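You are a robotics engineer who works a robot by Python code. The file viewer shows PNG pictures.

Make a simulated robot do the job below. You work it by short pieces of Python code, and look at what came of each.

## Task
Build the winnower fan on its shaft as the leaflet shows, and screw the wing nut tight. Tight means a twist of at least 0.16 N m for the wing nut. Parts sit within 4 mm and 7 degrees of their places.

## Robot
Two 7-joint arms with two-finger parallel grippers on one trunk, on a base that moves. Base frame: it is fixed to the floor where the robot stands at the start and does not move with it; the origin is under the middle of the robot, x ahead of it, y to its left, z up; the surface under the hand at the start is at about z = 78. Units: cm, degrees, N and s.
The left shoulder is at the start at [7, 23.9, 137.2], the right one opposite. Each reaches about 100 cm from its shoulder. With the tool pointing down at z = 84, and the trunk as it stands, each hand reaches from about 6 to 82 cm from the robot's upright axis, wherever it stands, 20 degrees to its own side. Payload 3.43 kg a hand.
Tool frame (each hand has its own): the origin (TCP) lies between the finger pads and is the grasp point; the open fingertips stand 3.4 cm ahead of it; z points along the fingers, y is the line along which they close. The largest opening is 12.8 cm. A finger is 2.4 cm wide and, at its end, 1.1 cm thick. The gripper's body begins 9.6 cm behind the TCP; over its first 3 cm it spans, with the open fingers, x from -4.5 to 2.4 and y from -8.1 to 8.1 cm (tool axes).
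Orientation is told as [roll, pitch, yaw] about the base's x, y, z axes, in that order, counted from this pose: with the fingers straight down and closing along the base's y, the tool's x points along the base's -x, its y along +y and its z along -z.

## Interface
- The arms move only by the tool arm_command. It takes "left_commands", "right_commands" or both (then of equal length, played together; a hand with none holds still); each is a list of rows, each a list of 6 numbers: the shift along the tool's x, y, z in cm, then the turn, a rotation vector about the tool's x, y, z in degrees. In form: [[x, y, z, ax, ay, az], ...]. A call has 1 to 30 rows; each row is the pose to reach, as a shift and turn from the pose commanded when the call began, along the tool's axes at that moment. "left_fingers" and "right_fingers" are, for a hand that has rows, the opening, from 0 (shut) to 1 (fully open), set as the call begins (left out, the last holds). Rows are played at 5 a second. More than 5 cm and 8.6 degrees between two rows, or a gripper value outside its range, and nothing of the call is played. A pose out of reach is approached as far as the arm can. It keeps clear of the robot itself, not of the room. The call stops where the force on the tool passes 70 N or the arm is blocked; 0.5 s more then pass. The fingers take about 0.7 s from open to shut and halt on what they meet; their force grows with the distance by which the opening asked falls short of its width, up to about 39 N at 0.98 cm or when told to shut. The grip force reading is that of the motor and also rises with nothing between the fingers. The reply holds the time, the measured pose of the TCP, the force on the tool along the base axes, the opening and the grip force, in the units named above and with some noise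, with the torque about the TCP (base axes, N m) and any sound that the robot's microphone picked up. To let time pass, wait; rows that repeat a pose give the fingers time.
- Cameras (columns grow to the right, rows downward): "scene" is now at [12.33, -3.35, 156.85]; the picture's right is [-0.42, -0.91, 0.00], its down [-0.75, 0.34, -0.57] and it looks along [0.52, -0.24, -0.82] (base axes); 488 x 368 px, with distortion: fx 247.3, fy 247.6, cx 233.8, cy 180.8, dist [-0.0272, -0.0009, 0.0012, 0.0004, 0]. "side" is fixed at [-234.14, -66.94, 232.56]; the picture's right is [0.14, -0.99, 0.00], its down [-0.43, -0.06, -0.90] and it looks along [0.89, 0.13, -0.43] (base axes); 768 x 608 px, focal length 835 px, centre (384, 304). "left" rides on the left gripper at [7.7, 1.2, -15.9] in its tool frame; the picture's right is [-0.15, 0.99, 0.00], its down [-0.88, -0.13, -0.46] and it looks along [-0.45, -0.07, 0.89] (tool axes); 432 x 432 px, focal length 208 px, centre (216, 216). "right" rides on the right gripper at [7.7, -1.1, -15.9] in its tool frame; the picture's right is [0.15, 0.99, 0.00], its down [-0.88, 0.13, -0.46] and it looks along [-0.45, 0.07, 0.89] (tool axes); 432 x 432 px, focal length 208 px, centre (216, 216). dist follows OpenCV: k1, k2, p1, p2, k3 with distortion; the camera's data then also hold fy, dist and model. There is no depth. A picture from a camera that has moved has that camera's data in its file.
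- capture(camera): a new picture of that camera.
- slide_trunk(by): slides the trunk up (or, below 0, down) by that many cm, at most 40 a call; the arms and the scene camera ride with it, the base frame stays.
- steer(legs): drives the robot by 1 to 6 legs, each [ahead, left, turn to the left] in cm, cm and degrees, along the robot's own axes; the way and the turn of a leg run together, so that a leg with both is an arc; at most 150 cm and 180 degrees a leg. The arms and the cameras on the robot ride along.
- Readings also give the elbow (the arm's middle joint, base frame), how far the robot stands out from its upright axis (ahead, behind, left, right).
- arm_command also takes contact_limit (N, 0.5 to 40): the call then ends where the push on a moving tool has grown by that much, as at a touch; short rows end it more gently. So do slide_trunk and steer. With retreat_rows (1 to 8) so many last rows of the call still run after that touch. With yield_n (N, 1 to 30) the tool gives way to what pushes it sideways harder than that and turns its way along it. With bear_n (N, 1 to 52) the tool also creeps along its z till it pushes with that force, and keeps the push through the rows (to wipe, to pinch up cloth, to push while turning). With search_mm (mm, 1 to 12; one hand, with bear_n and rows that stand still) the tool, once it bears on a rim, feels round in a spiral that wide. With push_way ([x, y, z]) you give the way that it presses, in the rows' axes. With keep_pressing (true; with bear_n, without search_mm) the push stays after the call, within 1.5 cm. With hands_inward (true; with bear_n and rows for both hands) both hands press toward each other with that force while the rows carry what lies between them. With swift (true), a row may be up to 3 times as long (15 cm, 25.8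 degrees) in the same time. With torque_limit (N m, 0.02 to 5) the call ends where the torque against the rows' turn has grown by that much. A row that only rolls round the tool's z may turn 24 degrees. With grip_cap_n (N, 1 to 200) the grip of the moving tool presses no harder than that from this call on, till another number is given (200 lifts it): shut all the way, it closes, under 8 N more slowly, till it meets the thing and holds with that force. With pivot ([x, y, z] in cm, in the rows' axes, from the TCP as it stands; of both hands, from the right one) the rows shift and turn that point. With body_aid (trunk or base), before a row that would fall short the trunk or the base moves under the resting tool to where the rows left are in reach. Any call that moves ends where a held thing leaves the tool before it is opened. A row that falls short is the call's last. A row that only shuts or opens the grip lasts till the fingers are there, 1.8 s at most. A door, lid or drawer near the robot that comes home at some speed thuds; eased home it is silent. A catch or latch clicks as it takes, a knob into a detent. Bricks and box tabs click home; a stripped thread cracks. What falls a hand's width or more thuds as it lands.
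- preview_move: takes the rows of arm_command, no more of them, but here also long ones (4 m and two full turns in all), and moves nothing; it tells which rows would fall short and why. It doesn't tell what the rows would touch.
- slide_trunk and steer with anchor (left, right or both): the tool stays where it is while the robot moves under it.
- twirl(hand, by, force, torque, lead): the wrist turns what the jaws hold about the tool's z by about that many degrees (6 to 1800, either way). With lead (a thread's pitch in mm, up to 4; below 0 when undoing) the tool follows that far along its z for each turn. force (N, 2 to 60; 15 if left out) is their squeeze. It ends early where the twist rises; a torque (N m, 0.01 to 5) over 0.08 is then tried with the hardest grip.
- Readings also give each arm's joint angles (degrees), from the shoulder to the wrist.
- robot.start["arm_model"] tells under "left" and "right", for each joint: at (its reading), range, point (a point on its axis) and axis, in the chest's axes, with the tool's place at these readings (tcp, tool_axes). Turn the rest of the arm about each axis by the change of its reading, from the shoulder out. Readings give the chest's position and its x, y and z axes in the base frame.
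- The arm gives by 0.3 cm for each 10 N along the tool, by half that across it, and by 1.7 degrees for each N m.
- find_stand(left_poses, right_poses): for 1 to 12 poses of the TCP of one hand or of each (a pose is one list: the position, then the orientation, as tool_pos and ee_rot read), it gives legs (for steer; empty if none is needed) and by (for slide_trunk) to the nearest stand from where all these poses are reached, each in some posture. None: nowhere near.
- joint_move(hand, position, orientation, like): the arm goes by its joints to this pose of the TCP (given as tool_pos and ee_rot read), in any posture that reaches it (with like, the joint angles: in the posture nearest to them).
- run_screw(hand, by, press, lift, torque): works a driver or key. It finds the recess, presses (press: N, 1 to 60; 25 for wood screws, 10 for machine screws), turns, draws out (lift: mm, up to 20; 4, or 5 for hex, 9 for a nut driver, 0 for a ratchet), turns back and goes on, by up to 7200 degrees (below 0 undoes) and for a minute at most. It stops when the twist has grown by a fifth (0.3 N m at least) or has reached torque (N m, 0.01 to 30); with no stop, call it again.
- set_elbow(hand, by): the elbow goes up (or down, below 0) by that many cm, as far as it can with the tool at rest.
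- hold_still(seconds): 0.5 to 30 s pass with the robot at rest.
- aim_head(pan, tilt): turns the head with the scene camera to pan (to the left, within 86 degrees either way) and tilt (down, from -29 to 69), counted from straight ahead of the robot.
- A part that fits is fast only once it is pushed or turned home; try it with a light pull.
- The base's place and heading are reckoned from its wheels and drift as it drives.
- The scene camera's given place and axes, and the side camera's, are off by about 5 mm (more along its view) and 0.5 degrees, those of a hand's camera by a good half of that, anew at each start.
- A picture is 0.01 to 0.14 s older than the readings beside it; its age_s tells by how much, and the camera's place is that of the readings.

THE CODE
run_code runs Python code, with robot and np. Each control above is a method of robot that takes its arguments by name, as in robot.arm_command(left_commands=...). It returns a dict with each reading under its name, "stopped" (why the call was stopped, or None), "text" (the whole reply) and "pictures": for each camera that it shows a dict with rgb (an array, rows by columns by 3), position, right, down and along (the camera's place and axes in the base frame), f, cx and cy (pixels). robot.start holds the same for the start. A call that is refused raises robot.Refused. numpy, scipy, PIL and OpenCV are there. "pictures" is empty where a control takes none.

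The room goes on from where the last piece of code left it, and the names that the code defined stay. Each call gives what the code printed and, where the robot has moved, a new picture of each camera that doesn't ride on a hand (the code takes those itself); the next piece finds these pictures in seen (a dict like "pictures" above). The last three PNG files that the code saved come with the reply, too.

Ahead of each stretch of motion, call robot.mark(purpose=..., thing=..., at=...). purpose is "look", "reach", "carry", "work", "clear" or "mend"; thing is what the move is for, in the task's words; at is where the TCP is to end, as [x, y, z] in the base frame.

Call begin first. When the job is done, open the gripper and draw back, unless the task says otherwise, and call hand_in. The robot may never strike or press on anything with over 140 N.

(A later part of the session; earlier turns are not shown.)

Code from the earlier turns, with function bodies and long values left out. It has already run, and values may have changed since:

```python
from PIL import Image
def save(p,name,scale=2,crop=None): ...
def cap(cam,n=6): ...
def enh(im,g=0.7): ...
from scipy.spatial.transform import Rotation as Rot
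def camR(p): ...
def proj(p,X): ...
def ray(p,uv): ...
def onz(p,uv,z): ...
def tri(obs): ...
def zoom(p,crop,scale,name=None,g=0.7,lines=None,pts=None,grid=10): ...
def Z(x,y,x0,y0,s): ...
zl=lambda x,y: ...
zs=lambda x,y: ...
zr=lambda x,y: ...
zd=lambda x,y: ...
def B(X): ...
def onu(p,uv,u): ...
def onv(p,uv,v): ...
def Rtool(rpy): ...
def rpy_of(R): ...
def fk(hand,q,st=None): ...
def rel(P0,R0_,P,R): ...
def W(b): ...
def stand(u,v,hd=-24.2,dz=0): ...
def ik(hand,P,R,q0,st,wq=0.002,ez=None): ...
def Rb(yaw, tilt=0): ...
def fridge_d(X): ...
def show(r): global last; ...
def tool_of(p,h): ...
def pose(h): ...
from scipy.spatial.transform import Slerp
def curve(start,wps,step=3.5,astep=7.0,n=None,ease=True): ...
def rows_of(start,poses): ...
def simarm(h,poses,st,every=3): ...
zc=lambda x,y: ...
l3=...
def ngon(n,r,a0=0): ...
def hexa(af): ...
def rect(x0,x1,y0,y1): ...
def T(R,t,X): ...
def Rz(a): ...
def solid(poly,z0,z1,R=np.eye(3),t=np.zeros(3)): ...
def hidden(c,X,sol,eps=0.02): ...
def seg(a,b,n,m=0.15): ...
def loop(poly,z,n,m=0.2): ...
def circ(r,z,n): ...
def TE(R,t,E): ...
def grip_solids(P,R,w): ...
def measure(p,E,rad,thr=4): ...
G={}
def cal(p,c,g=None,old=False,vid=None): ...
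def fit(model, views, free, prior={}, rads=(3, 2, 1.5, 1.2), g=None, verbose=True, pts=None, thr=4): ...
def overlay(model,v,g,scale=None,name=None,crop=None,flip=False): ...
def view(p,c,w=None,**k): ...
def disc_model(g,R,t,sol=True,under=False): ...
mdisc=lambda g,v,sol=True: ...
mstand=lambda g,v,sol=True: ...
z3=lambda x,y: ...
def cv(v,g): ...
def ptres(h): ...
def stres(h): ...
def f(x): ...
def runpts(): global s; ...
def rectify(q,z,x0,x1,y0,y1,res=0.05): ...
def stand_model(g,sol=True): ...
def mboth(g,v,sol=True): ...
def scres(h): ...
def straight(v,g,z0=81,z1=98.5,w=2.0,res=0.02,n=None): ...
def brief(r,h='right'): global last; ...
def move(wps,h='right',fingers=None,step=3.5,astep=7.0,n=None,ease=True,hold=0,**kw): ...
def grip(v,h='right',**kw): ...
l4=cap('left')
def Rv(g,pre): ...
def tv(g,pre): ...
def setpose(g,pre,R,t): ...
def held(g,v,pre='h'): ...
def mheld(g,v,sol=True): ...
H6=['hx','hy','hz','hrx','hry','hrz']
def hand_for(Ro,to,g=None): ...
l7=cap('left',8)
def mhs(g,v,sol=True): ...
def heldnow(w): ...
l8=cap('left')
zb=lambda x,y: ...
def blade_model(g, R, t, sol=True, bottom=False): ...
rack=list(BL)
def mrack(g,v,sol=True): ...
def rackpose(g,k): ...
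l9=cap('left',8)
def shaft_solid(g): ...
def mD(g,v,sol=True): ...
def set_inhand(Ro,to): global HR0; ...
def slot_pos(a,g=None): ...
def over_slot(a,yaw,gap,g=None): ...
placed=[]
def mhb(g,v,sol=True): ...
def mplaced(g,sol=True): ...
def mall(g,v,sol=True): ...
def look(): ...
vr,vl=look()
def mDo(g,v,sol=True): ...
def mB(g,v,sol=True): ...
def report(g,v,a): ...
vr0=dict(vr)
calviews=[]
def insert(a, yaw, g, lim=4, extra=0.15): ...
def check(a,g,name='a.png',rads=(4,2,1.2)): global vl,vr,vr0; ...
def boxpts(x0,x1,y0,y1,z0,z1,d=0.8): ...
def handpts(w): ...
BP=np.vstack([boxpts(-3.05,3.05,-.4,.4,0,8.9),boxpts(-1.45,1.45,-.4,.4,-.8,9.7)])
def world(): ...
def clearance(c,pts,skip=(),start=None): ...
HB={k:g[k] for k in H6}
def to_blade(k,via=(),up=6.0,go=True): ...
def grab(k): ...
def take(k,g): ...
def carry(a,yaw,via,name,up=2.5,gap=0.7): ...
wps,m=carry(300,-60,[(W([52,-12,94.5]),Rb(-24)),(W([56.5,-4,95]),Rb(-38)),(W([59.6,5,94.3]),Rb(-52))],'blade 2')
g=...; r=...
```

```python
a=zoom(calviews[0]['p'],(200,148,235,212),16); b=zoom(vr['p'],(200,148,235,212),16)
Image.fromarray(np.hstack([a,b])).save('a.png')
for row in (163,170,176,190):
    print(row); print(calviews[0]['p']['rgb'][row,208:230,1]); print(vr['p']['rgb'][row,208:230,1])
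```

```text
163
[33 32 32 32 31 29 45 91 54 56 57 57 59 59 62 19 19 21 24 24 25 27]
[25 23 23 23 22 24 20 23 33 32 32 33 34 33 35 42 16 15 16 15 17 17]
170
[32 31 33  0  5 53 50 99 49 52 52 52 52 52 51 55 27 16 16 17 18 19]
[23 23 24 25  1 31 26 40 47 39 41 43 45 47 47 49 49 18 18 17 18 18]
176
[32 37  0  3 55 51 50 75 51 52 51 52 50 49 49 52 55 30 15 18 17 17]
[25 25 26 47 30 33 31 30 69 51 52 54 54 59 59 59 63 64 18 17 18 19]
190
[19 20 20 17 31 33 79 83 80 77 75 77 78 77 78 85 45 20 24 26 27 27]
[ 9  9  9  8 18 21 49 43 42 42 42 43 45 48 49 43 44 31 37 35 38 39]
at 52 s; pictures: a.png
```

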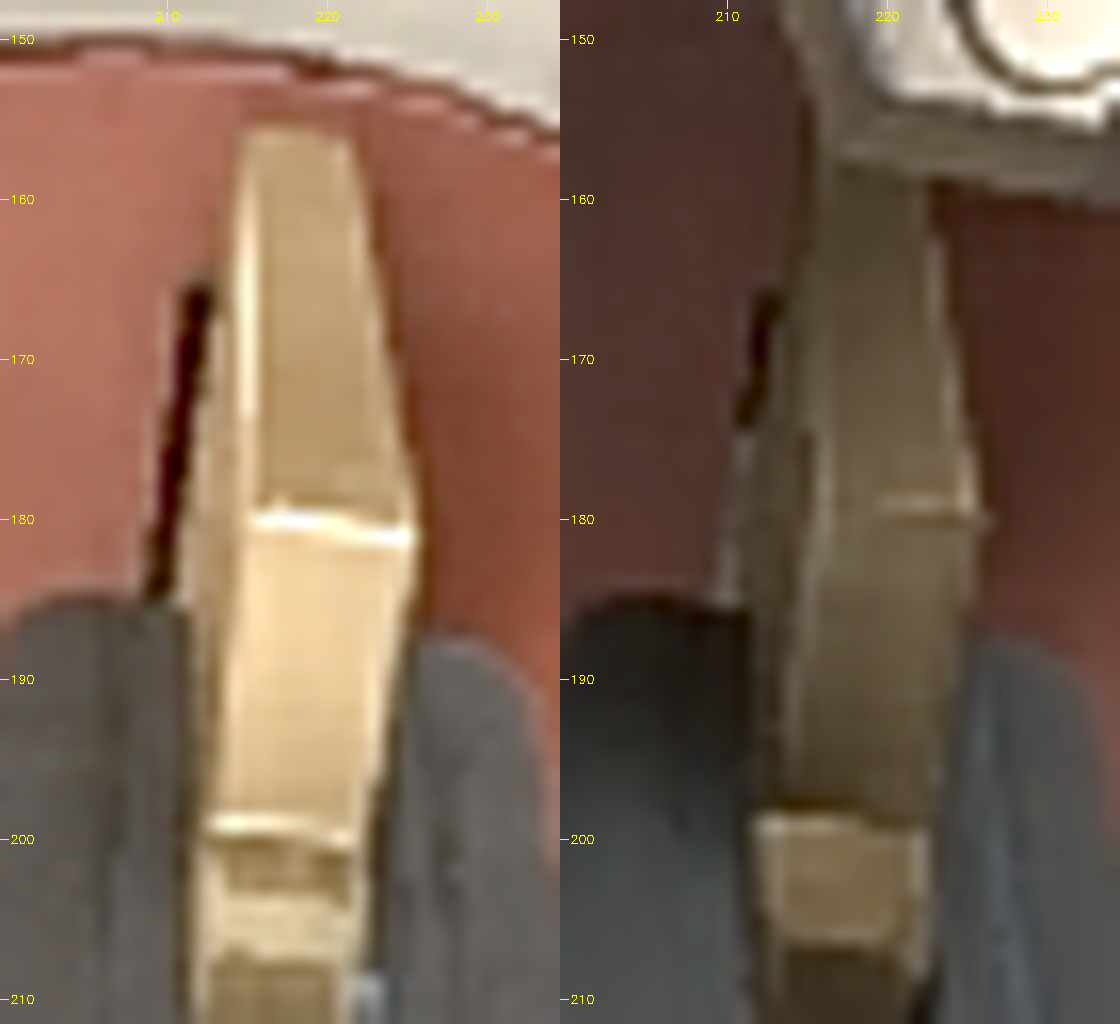

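```python
calviews.append(vr)
r=insert(300,-60,g); g=check(300,g); overlay(mall,vl,G,name='b.png',flip=True);
```

```text
t 53.4 stop: stopped in row 4 (right hand): the force on the tool changed by as much as was asked; the commanded pose now lies on the row's line, as far along as the tool got | pos [57.69, -14.96, 92.44] [0.1, 0.1, -55.4] F [-0.5, 0.0, -0.5] T [-0.02, 0.01, -0.01] grip 0.72 39.5 elbow [ 36. -16. 116.] 26.0 q [ 54.  31. -67.  94.  60. -94.  86.]
   > stopped in row 4 (right hand): the force on the tool changed by as much as was asked; the commanded pose now lies on the row's line, as far along as the tool got
Dx=54.35(0.00) Dy=-10.20(0.01) Dz=82.72(0.01) Da=4.32(0.06)
n,med px [(119, 0.12)]
hx=0.04(0.03) hy=0.03(0.01) hz=-0.03(0.06) hrx=0.28(0.14) hry=-0.41(0.28) hrz=0.15(0.22)
n,med px [(36, 0.13)]
tab tip rel. slot (radial,across,up) [0.02 0.05 0.05] angles [ 0.27 -0.36  0.3 ]
at 53 s; pictures: scene, side, a.png, b.png
```

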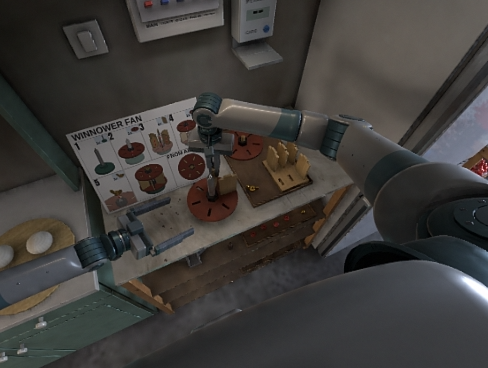

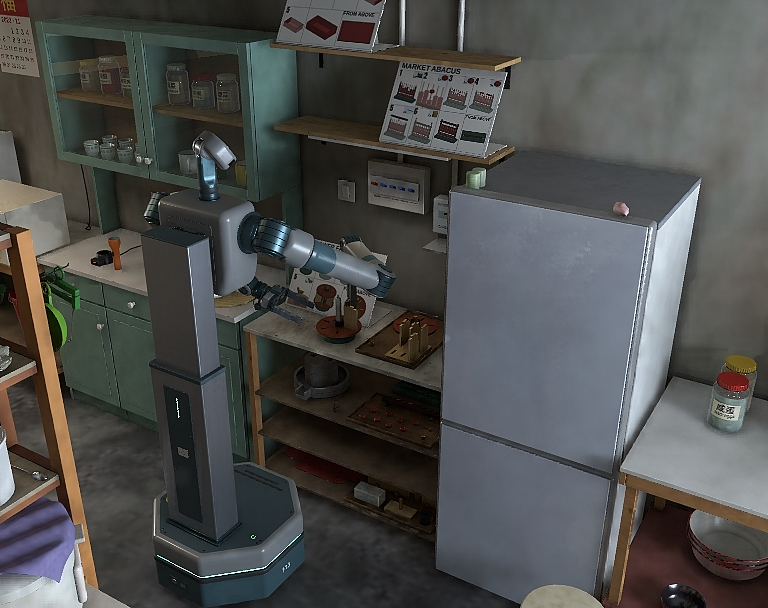

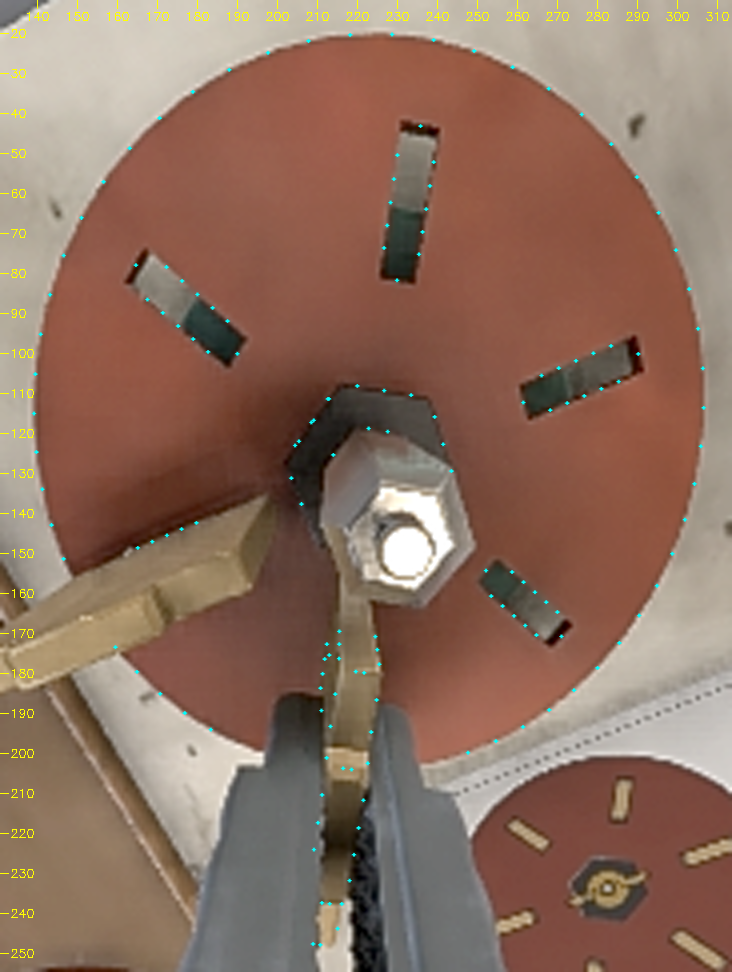

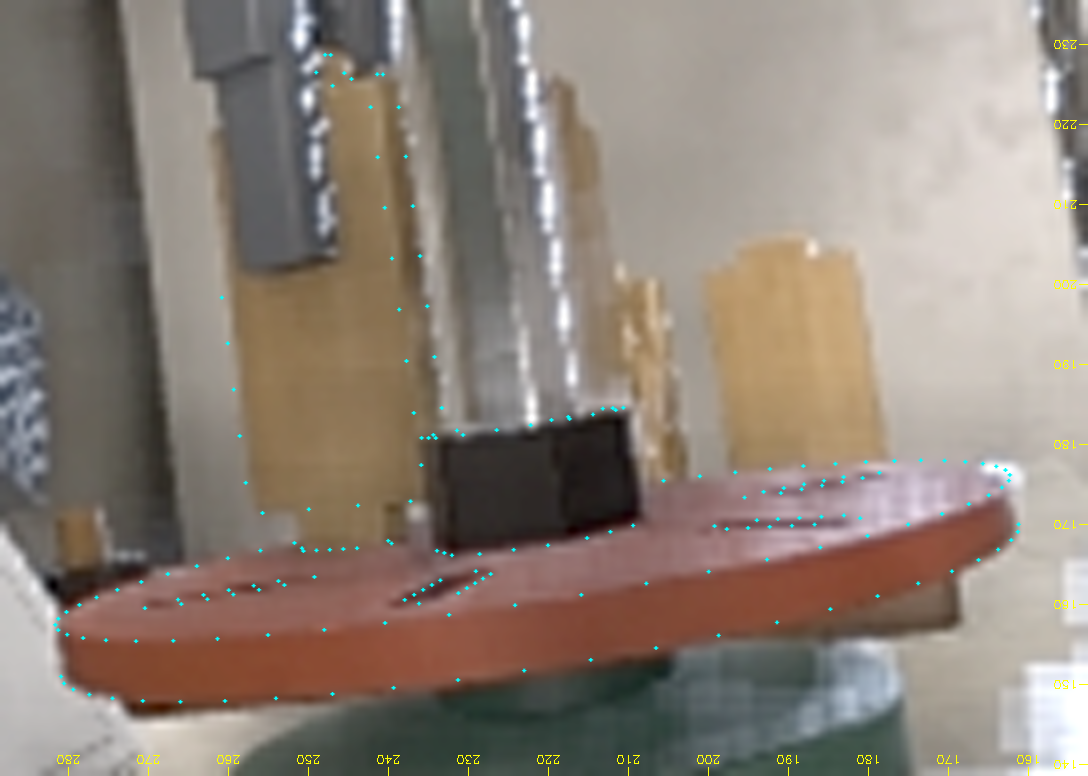

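```python
def slotlines(g,a):
    Q=Rz(g['Da']+a); c=np.array([g['Dx'],g['Dy'],g['Dz']]); p=rect(g['si'],g['so'],-g['sw']/2,g['sw']/2)
    return [T(Q,c,np.c_[np.vstack([p,p[:1]]),np.zeros(5)])]
vrb=vr
p=cap('right',16); q=cal(p,'right',g)
a=zoom(q,(203,160,230,192),22); b=zoom(q,(203,160,230,192),22,lines=slotlines(g,300))
Image.fromarray(np.hstack([a,b])).save('a.png')
for row in (168,171,174,177,180,183): print(row,p['rgb'][row,207:218,0],p['rgb'][row,207:218,1])
print(proj(q,slotlines(g,300)[0]))
pl=cap('left',16); ql=cal(pl,'left',G); gg=dict(G,Da=g['Da'],Dz=82.7)
im=np.vstack([zoom(ql,(232,162,266,180),30)[::-1,::-1],zoom(ql,(232,162,266,180),30,lines=slotlines(gg,300)+slotlines(gg,0))[::-1,::-1]]); Image.fromarray(np.ascontiguousarray(im)).save('b.png')
```

```text
168 [40 37 38 37 36 35 30 34 39 49 48] [23 21 21 21 21 21 18 24 29 40 39]
171 [39 38 38 37 36 35 34 36 46 50 47] [22 21 22 21 21 21 22 25 36 41 38]
174 [38 38 38 39 39 35 37 39 51 59 51] [21 21 21 22 23 22 27 29 42 50 41]
177 [40 40 41 41 38 37 40 42 37 74 59] [22 22 23 24 23 26 29 32 27 64 49]
180 [42 41 43 43 42 40 36 40 49 88 66] [23 22 24 25 27 29 26 30 39 77 55]
183 [44 43 43 42 36 39 36 36 68 72 67] [23 23 24 25 23 29 27 27 59 62 55]
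[[212.96 167.49]
 [209.46 191.75]
 [216.38 192.72]
 [220.25 168.58]
 [212.96 167.49]]
at 53 s; pictures: a.png, b.png
```

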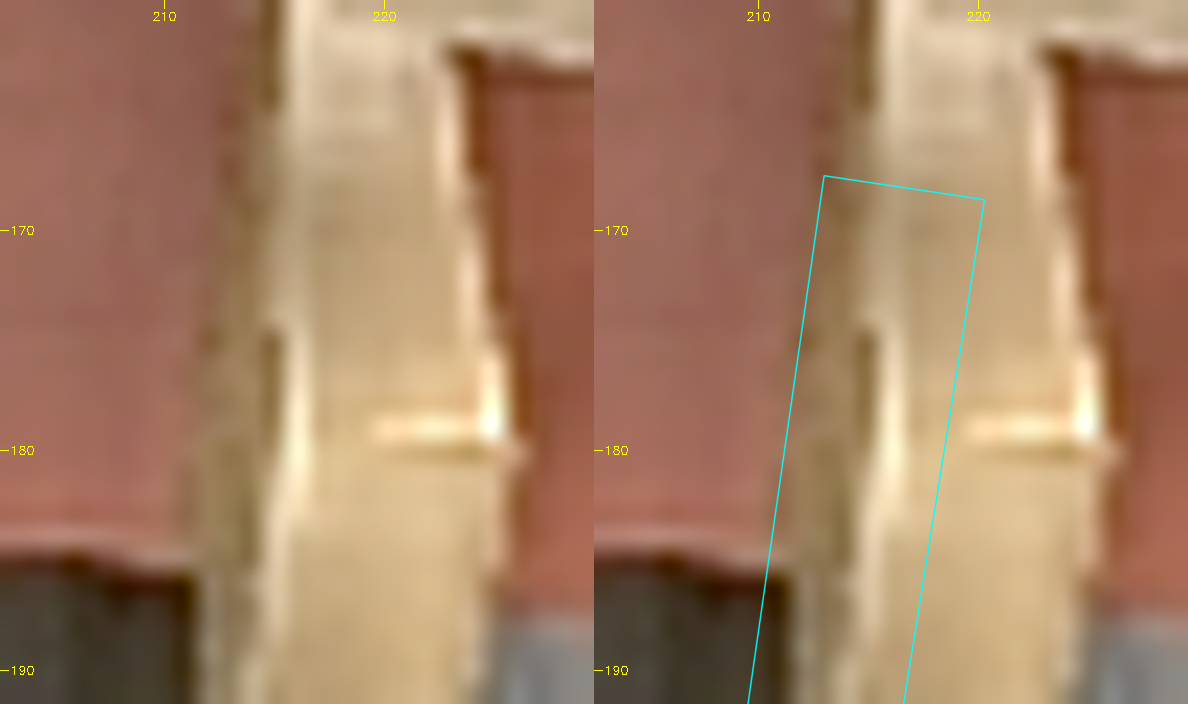

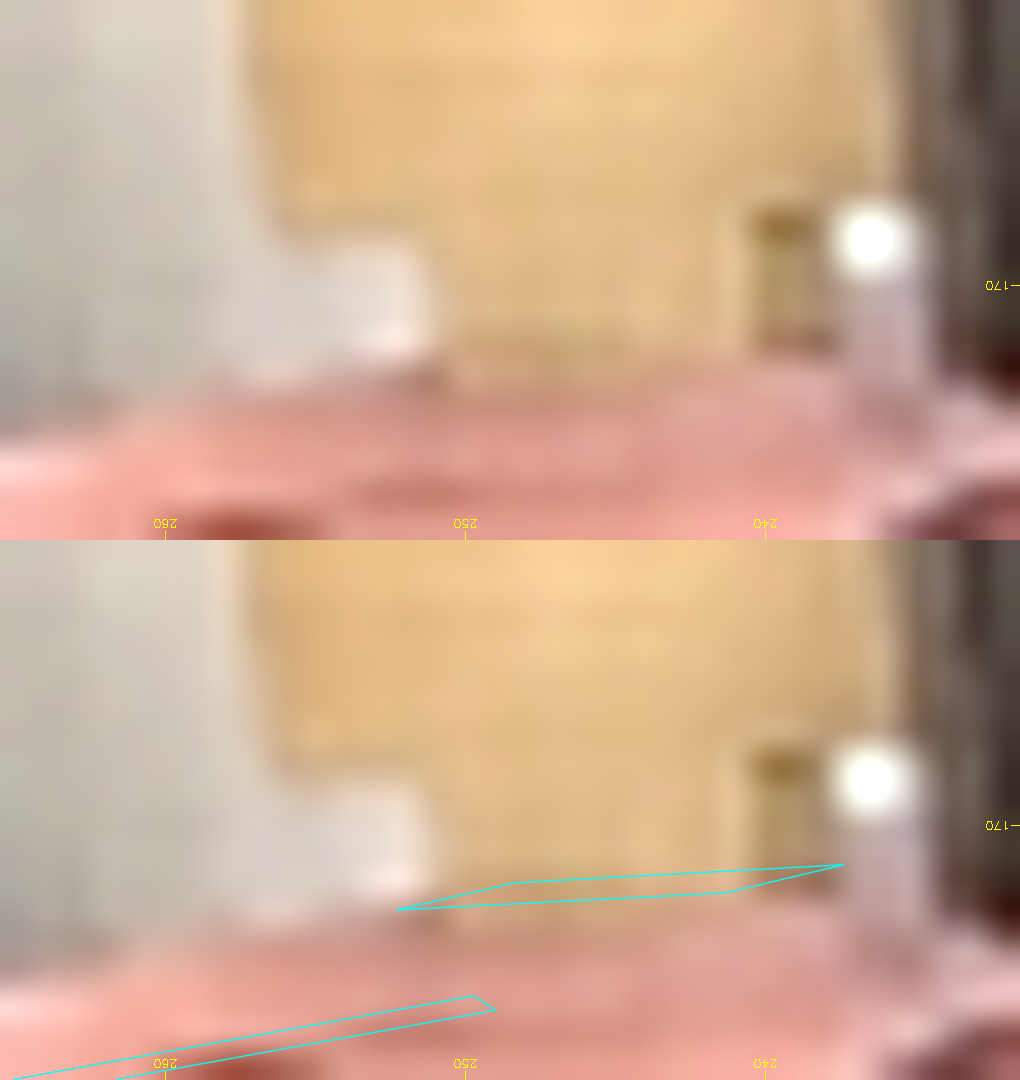

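```python
def nudge(a,g,rad,acr,depth,lift=0.2,lim=4):
    P,R=pose('right'); d=Rz(g['Da']+a)@np.array([rad,acr,0])
    w=[(P+d*0.5+[0,0,lift],R),(P+d+[0,0,lift],R),(P+d+[0,0,-0.1],R),(P+d+[0,0,-depth*0.55],R),(P+d+[0,0,-depth],R)]
    return brief(robot.arm_command(right_commands=rows_of((P,R),w),contact_limit=lim))
robot.mark(purpose='mend',thing='blade 2',at=list(over_slot(300,-60,-0.8)[0]))
r=nudge(300,g,0.02,0.07,1.0); g=check(300,g); overlay(mall,vl,G,name='b.png',flip=True);
```

```text
t 55.3 stop: stopped in row 5 (right hand): the force on the tool changed by as much as was asked; the commanded pose now lies on the row's line, as far along as the tool got | pos [57.84, -15.03, 91.63] [0.0, 0.0, -55.4] F [1.0, -1.7, 0.3] T [-0.05, 0.01, 0.01] grip 0.72 39.7 elbow [ 37. -16. 115.] 26.0 q [ 53.  31. -67.  92.  59. -93.  86.]
   > stopped in row 5 (right hand): the force on the tool changed by as much as was asked; the commanded pose now lies on the row's line, as far along as the tool got
Dx=54.37(0.00) Dy=-10.22(0.00) Dz=82.83(0.01) Da=4.29(0.06)
n,med px [(117, 0.12)]
hx=0.03(0.04) hy=0.03(0.01) hz=-0.04(0.06) hrx=0.31(0.17) hry=-0.64(0.25) hrz=0.08(0.21)
n,med px [(35, 0.17)]
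tab tip rel. slot (radial,across,up) [ 0.15  0.13 -0.74] angles [ 0.16 -0.73  0.24]
at 55 s; pictures: scene, side, a.png, b.png
```

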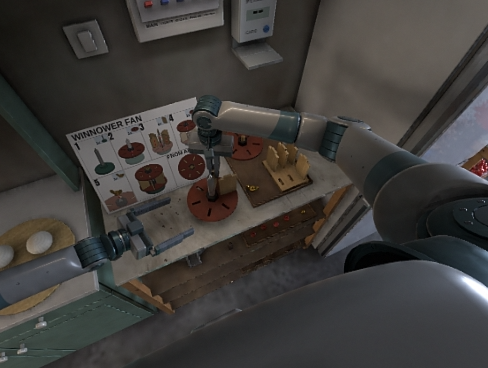

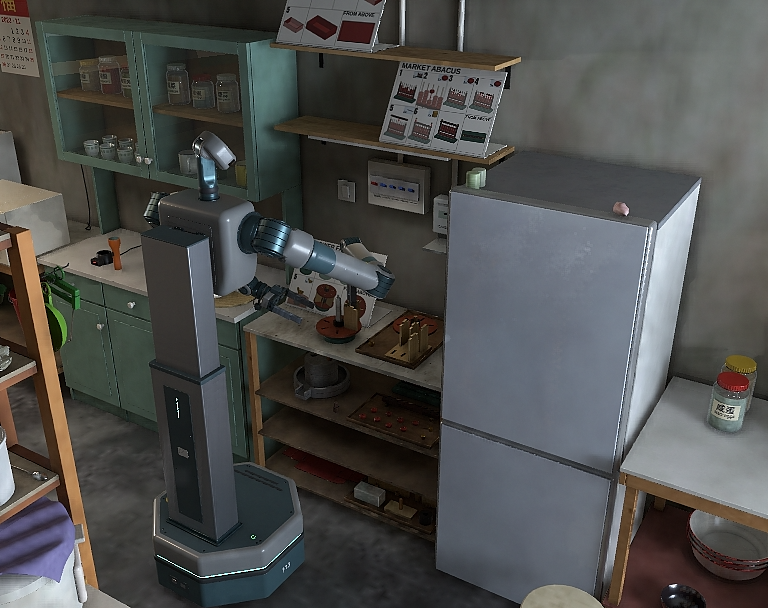

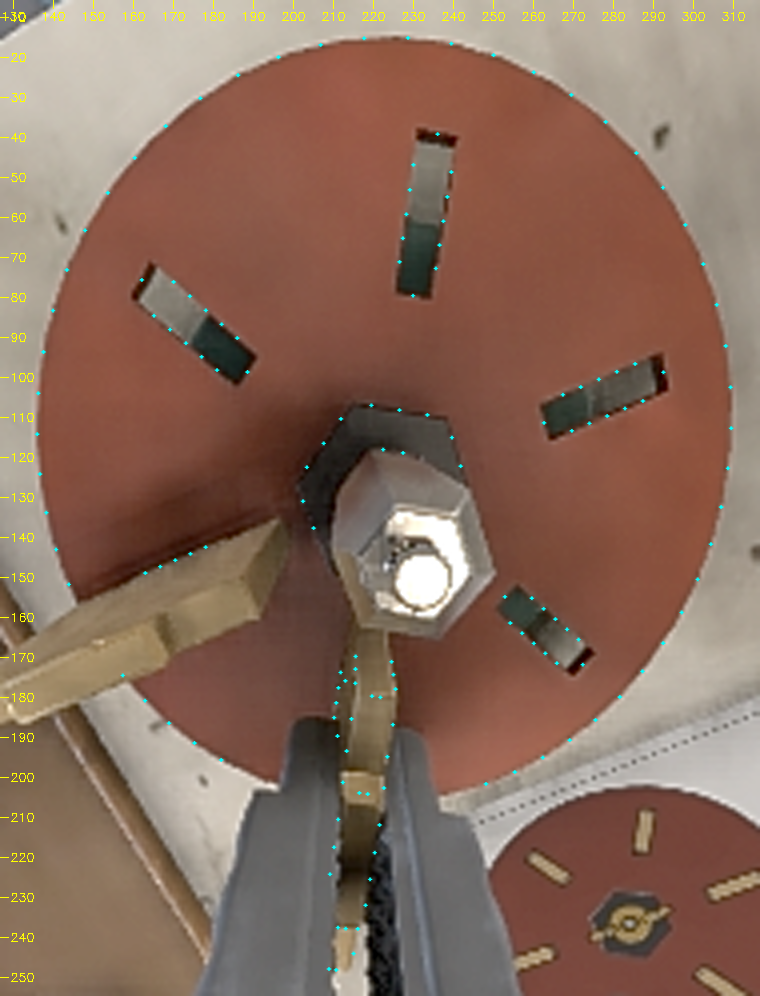

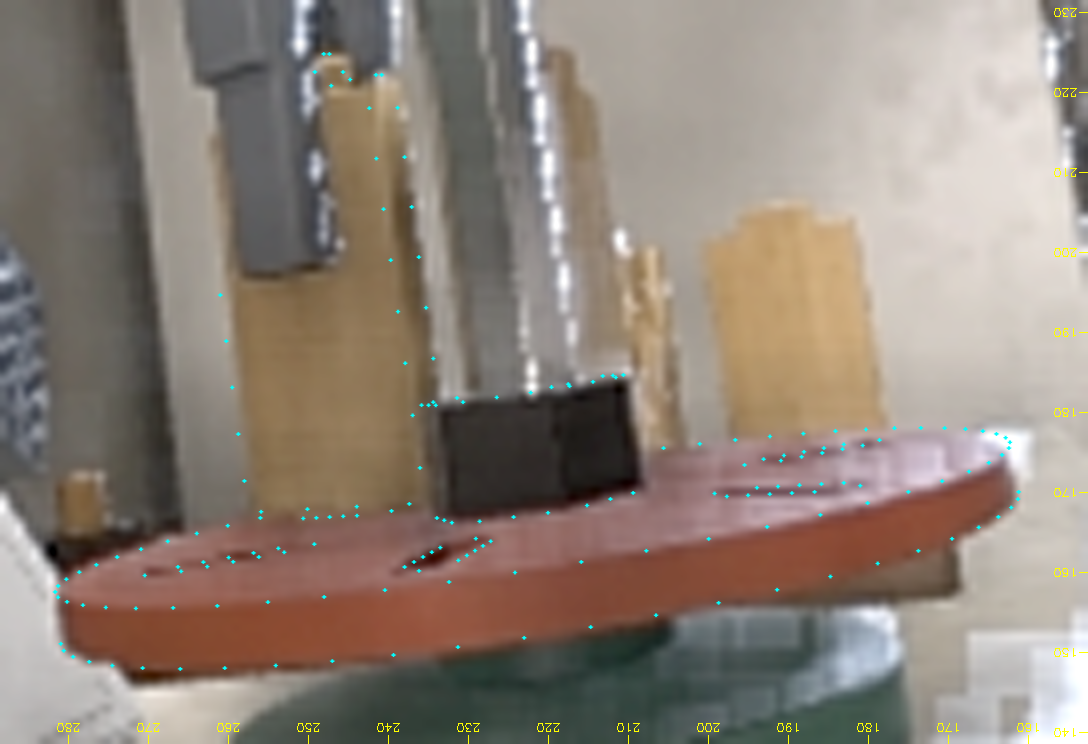

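```python
print(HB)
gt=dict(g); gt.update({k:HB[k] for k in('hy','hrx','hry','hrz')}); report(gt,vr,300)
G['Da']=g['Da']; G['Dz']=82.72; G['Dx'],G['Dy']=54.38,-10.27; placed.append(300)
HB.update(hrx=-0.6,hry=0.15)
def check(a,g,name='a.png',rads=(4,2,1.2),fitb=True):
    global vr,vl,vr0
    vr,vl=look(); g=fit(mDo,[vr],['Dx','Dy','Dz','Da'],g=g,rads=rads)
    vr0=dict(vr); vr0['occ']=grip_solids(*vr['tool'],1.25)
    if fitb: g=fit(mB,[vr0],['hx'],prior=dict(hx=.15),g=g,rads=(2.5,1.5,1.2),thr=6)
    report(g,vr,a)
    im=overlay(mall,vr0,g,crop=(135,100,305,260),scale=4); q=cv(vr,g)
    im2=zoom(q,(200,150,232,214),10,lines=slotlines(g,a)); im3=zoom(q,(200,150,232,214),10)
    Image.fromarray(np.hstack([im,im2,im3])).save(name); return g
def take(k,g):
    P,R=pose('right'); tk=rackpose(g,k)[1]; tg=tk-R[:,1]*0.03; tg[2]=P[2]
    d=R.T@(tg-P)
    if abs(d[1])>0.12: brief(robot.arm_command(right_commands=[rel(P,R,tg,R)]))
    r=grip(0.0); G.update(HB)
    if abs(d[1])<=0.12: G['hx']=float(d[0])
    G['hz']=float((R.T@(tk-P))[2])
    p=cap('right',6); v=view(p,'right',1.25,tool=tool_of(p,'right'))
    g=fit(mB,[v],['hx'],prior=dict(hx=.15),rads=(2.5,1.5,1.2),thr=5); G['hx']=g['hx']
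    rack.remove(k); return r
robot.mark(purpose='clear',thing='blade 2',at=list(pose('right')[0]+[0,0,5]))
r=grip(0.185)
wps,m=to_blade('f1',via=[(W([59.5,4,98]),Rb(-47)),(W([59.5,-10,97]),Rb(-28))])
if m>=0.4:
    robot.mark(purpose='reach',thing='blade 3',at=list(wps[-1][0]))
    r=move(wps); g=grab('f1'); print(rackpose(g,'f1')[1]-pose('right')[0])
```

```text
{'hx': np.float64(0.032275799986281904), 'hy': np.float64(0.03963937331353709), 'hz': np.float64(0.020854781168881707), 'hrx': np.float64(-0.6693640920930763), 'hry': np.float64(0.21990228539510984), 'hrz': np.float64(0.15362299312328606)}
tab tip rel. slot (radial,across,up) [ 0.01 -0.03 -0.74] angles [-0.82  0.13  0.31]
t 56.2 stop: None | pos [57.84, -14.99, 91.63] [0.0, 0.1, -55.4] F [0.4, 0.2, -0.6] T [0.0, -0.02, 0.03] grip 2.29 0.0 elbow [ 37. -16. 115.] 26.0 q [ 53.  31. -67.  92.  59. -93.  86.]
   > left_mean force: [0.02, -0.02, -0.03]
   > right_mean force: [0.1, -0.34, 0.26]
clearance (cm,row): {'slot240': (1.9, 0), 'slot300': (0.8, 2), 'f1': (0.8, 10), 'f2': (0.6, 12)} rows 13
t 59.2 stop: None | pos [48.39, -36.93, 88.45] [0.6, 0.1, -23.2] F [-0.6, -0.4, 0.4] T [0.01, -0.03, -0.01] grip 2.29 0.0 elbow [ 29. -28. 120.] 15.0 q [ 51.  50. -66.  83.  68. -80.  28.]
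at [ 0.05  0.04 -0.29]
f1x=48.58(0.01) f1y=-36.86(0.01)
n,med px [(53, 0.27)]
[-0.03  0.16  0.29]
at 59 s; pictures: scene, side, a.png
```

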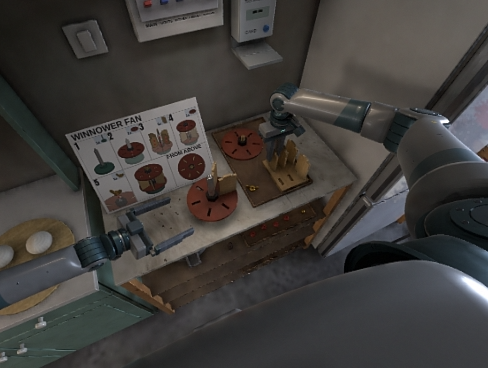

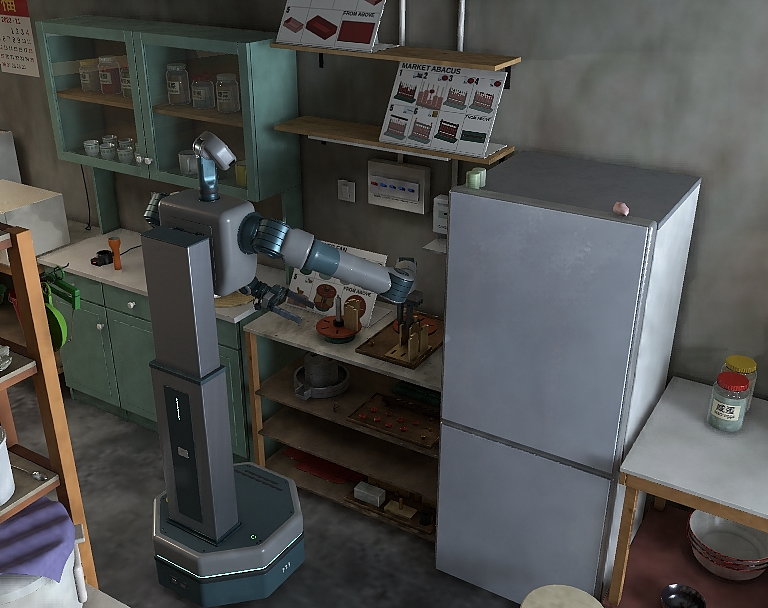

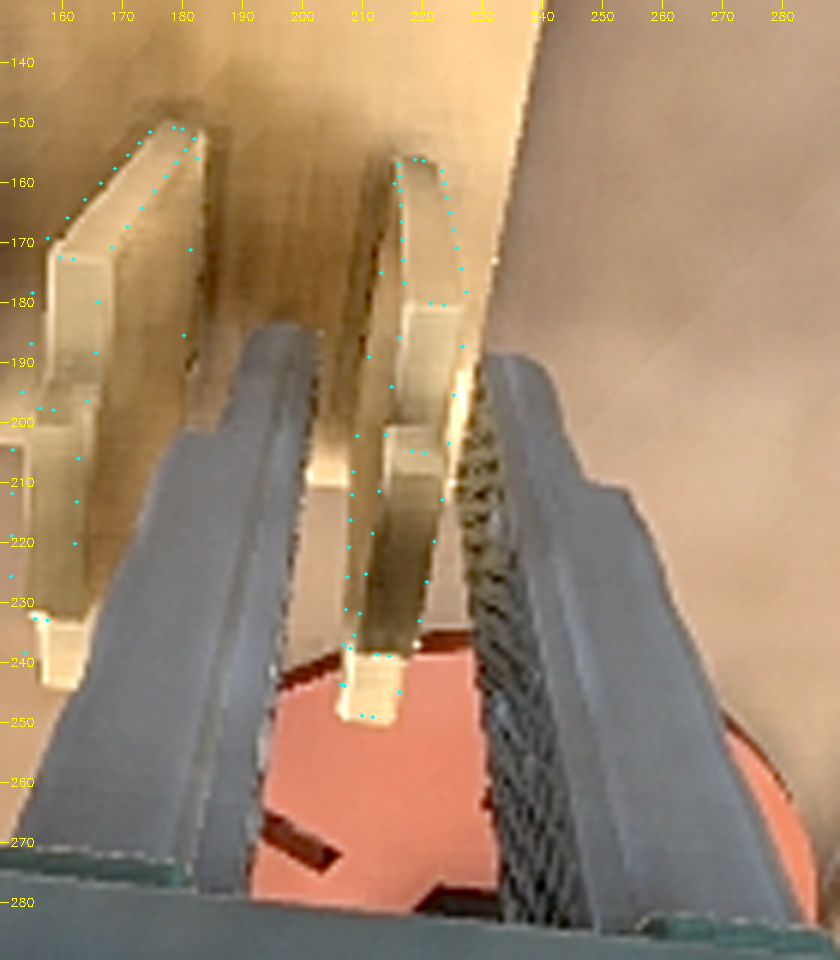

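```python
def take(k,g):
    global vtake
    P,R=pose('right'); tk=rackpose(g,k)[1]; tg=tk-R[:,1]*0.03; tg[2]=P[2]
    d=R.T@(tg-P)
    if abs(d[1])>0.12: brief(robot.arm_command(right_commands=[rel(P,R,tg,R)]))
    r=grip(0.0); G.update(HB)
    if abs(d[1])<=0.12: G['hx']=float(d[0])
    G['hz']=float((R.T@(tk-P))[2])*0.6
    p=cap('right',8); vtake=view(p,'right',1.25,tool=tool_of(p,'right'))
    g=fit(mB,[vtake],['hx','hz'],prior=dict(hx=.15,hz=.15),rads=(2.5,1.5,1.2),thr=4); G['hx']=g['hx']; G['hz']=g['hz']
    rack.remove(k); return r
r=take('f1',g)
wps,m=carry(0,0,[(W([60,-7,98.5]),Rb(-18)),(W([60.5,3,104.2]),Rb(-8)),(W([60.3,10.5,104.6]),Rb(-1)),(W([59.4,16,101]),Rb(4.3)),over_slot(0,0,3.5)],'blade 3')
if 0.6<r['right_grip_width']<0.9 and m>=0.5:
    robot.mark(purpose='carry',thing='blade 3',at=list(over_slot(0,0,-0.8)[0]))
    r=move(wps); g=check(0,G,rads=(5,3,2,1.2)); overlay(mall,vl,G,name='b.png',flip=True)
```

```text
t 59.8 stop: None | pos [48.4, -36.93, 88.43] [0.6, 0.2, -23.2] F [-0.1, -0.3, 0.1] T [-0.02, 0.0, -0.01] grip 0.71 39.0 elbow [ 29. -27. 120.] 16.0 q [ 51.  50. -66.  83.  68. -79.  28.]
   > left_mean force: [0.21, -0.15, -0.32]
   > right_mean force: [-0.18, 0.06, 0.39]
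hx=0.09(0.03) hz=-0.27(0.05)
n,med px [(37, 0.21)]
clearance (cm,row): {'f2': (1.5, 0), 'slot300': (1.7, 11), 'shaft': (1.7, 12), 'slot240': (2.9, 11), 'disc': (0.4, 16)} rows 17
at 60 s; pictures: scene, side
```

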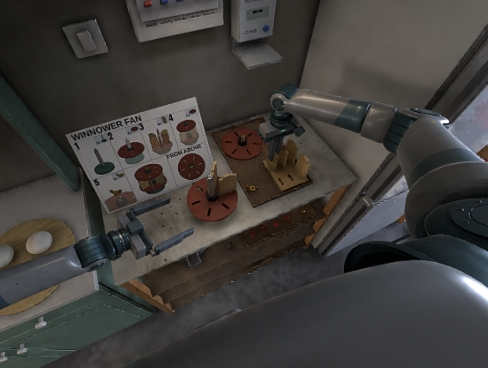

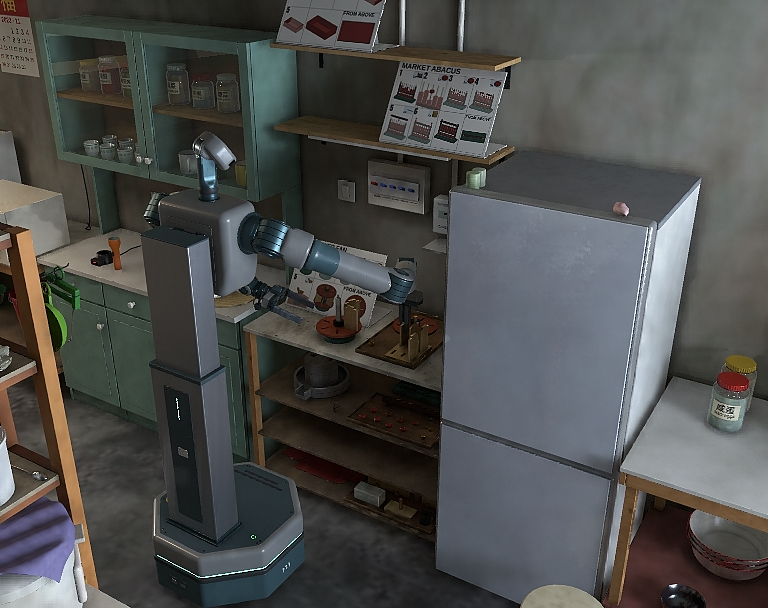

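```python
robot.mark(purpose='carry',thing='blade 3',at=list(over_slot(0,0,-0.8)[0]))
r=move(wps); g=check(0,G,rads=(5,3,2,1.2)); overlay(mall,vl,G,name='b.png',flip=True);
```

```text
t 63.9 stop: None | pos [60.29, -9.76, 92.8] [0.7, -0.1, 4.3] F [0.6, 0.3, -0.2] T [0.01, 0.0, 0.0] grip 0.7 39.3 elbow [ 40. -12. 117.] 30.0 q [ 58.  26. -74.  91.  62. -91.  32.]
Dx=54.38(0.01) Dy=-10.68(0.01) Dz=82.71(0.01) Da=4.42(0.06)
n,med px [(114, 0.14)]
hx=0.05(0.01)
n,med px [(33, 0.18)]
tab tip rel. slot (radial,across,up) [0.15 0.11 0.63] angles [-0.09 -0.11 -0.09]
at 64 s; pictures: scene, side, a.png, b.png
```

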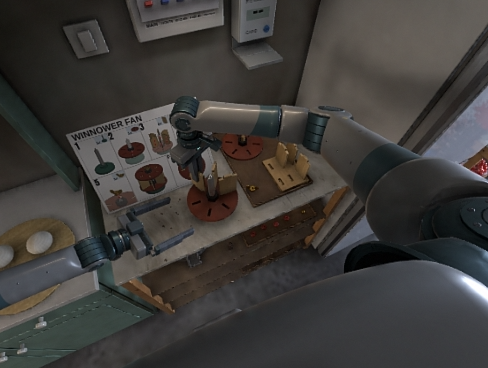

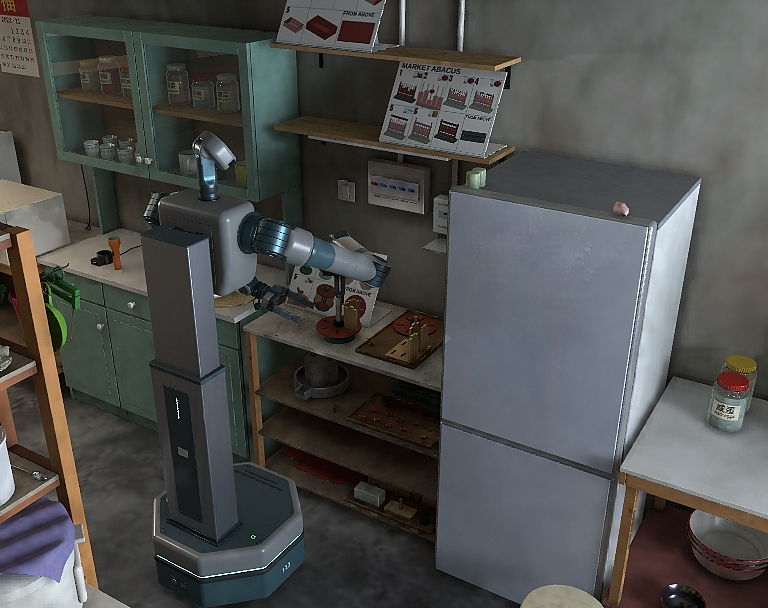

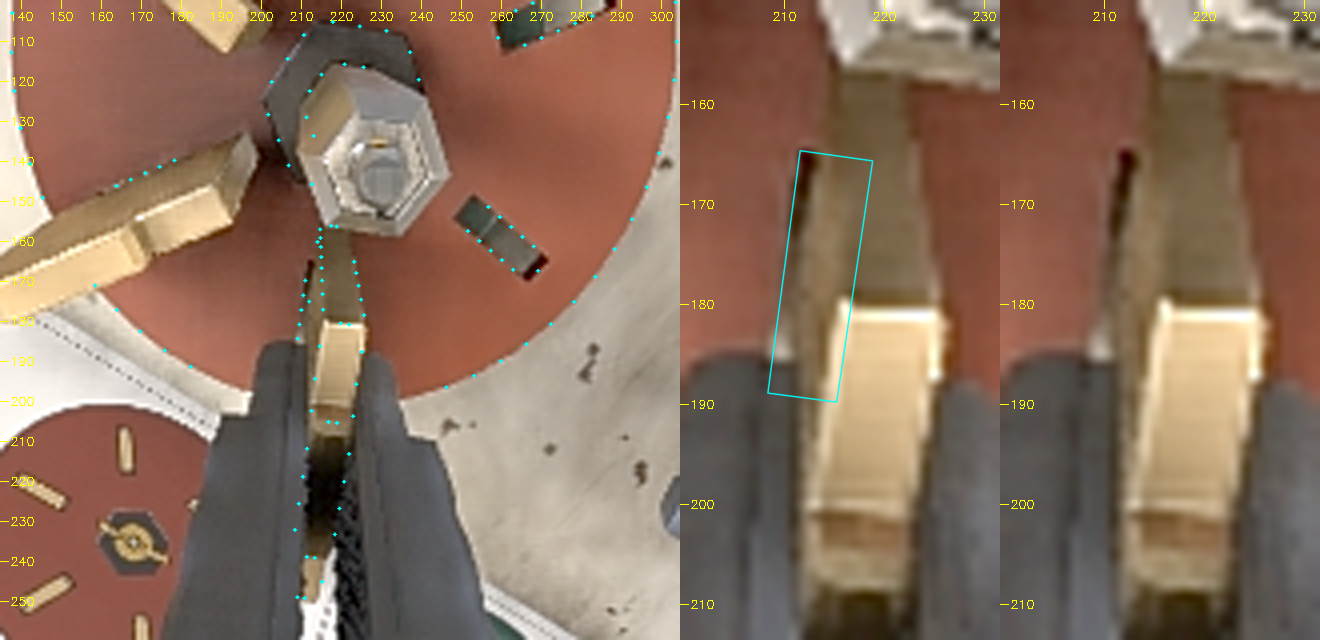

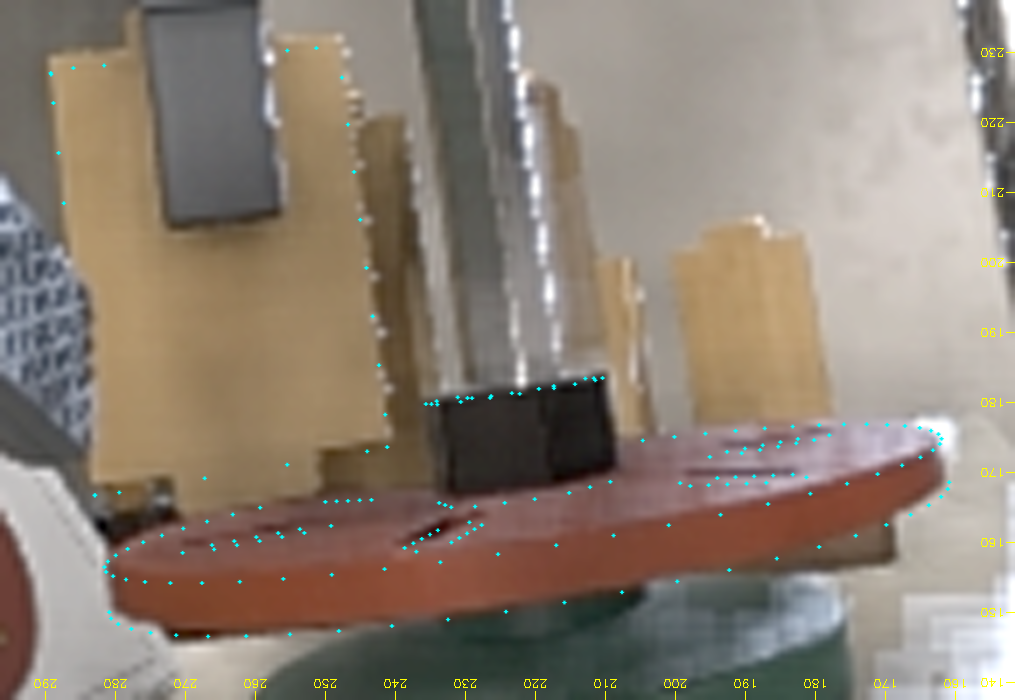

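```python
def DR(g): return Rot.from_rotvec([g.get('Drx',0),g.get('Dry',0),0],degrees=True).as_matrix()@Rz(g['Da'])
def mD(g,v,sol=True):
    E,S=disc_model(g,DR(g),np.array([g['Dx'],g['Dy'],g['Dz']]),sol,under=True); return E,(S+shaft_solid(g) if sol else [])
G.update(Drx=0.,Dry=0.); g.update(Drx=0.,Dry=0.)
D6=['Dx','Dy','Dz','Da','Drx','Dry']
g6=fit(mDo,[vr],D6,g=g,rads=(2,1.2))
gl=fit(mDo,[vl],D6,g=G,prior=dict(Dx=.2,Dy=.2,Da=.3),rads=(3,2,1.2))
gl2=fit(mstand,[vl],['sx','sy','tz','bz'],g=G,prior=dict(sx=.2,sy=.2),rads=(3,2,1.2)); print(G['tz'],G['bz'],vl['p']['position'],l3['position'],l9['position'],vl['p']['along']*100,l3['along']*100)
overlay(mDo,vl,gl,name='b.png',flip=True);
```

```text
Dx=54.38(0.01) Dy=-10.68(0.01) Dz=82.71(0.02) Da=4.43(0.07) Drx=-0.05(0.19) Dry=0.08(0.19)
n,med px [(115, 0.14)]
Dx=54.36(0.02) Dy=-10.42(0.06) Dz=82.87(0.01) Da=4.25(0.25) Drx=-0.23(0.10) Dry=-0.19(0.08)
n,med px [(135, 0.23)]
sx=54.40(0.01) sy=-10.44(0.06) tz=77.84(0.02) bz=79.41(0.02)
n,med px [(149, 0.28)]
77.86651772915633 79.42289845919144 [60.23 22.7  85.95] [60.21 22.61 85.92] [60.14 22.63 85.75] [-22.3  -96.78  11.74] [-22.52 -96.74  11.63]
at 64 s; pictures: b.png
```

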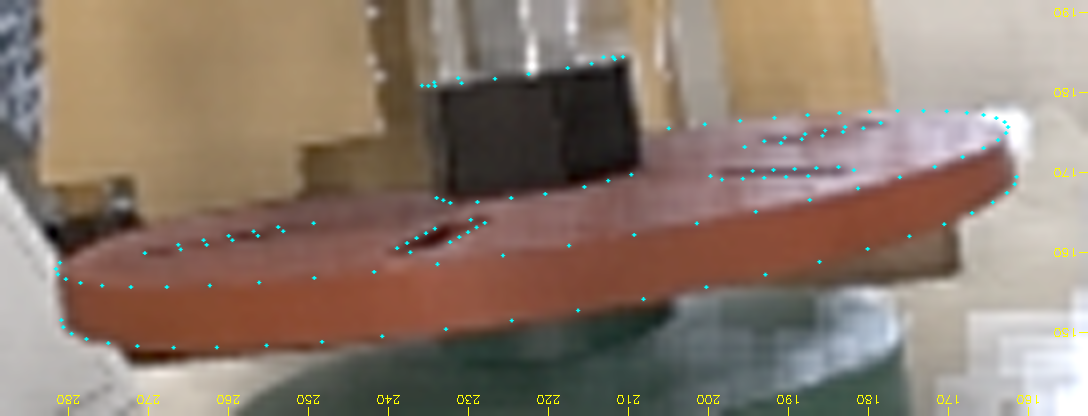

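```python
def insert(a,yaw,g,lim=4,extra=0.2):
    Rb_,tb=held(g,dict(tool=pose('right'))); arm=np.array([0,0,-g['bH']-g['tH']])
    Rt=Rz(g['Da']+yaw); Rt=Slerp([0,1],Rot.from_matrix([Rb_,Rt]))(0.5).as_matrix()
    w=[hand_for(Rt,slot_pos(a,g)+[0,0,gap]-Rt@arm,g) for gap in (0.45,0.25,-0.1,-0.55,-g['tH']-extra)]
    s=pose('right'); return brief(robot.arm_command(right_commands=rows_of(s,w),contact_limit=lim))
calviews.append(vr); leftposes=[l3,l4,l7,l8,l9,vl['p']]
r=insert(0,0,g); g=check(0,g,fitb=False); overlay(mall,vl,G,name='b.png',flip=True);
```

```text
t 65.8 stop: stopped in row 5 (right hand): the force on the tool changed by as much as was asked; the commanded pose now lies on the row's line, as far along as the tool got | pos [60.23, -9.89, 91.47] [0.7, -0.1, 4.3] F [0.5, -0.6, 0.4] T [-0.05, 0.02, 0.01] grip 0.7 38.9 elbow [ 39. -13. 116.] 30.0 q [ 58.  26. -74.  90.  61. -90.  31.]
   > stopped in row 5 (right hand): the force on the tool changed by as much as was asked; the commanded pose now lies on the row's line, as far along as the tool got
Dx=54.44(0.01) Dy=-10.43(0.01) Dz=82.78(0.01) Da=4.60(0.07)
n,med px [(106, 0.15)]
tab tip rel. slot (radial,across,up) [ 0.01 -0.02 -0.78] angles [-0.07 -0.12 -0.21]
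at 66 s; pictures: scene, side, a.png, b.png
```

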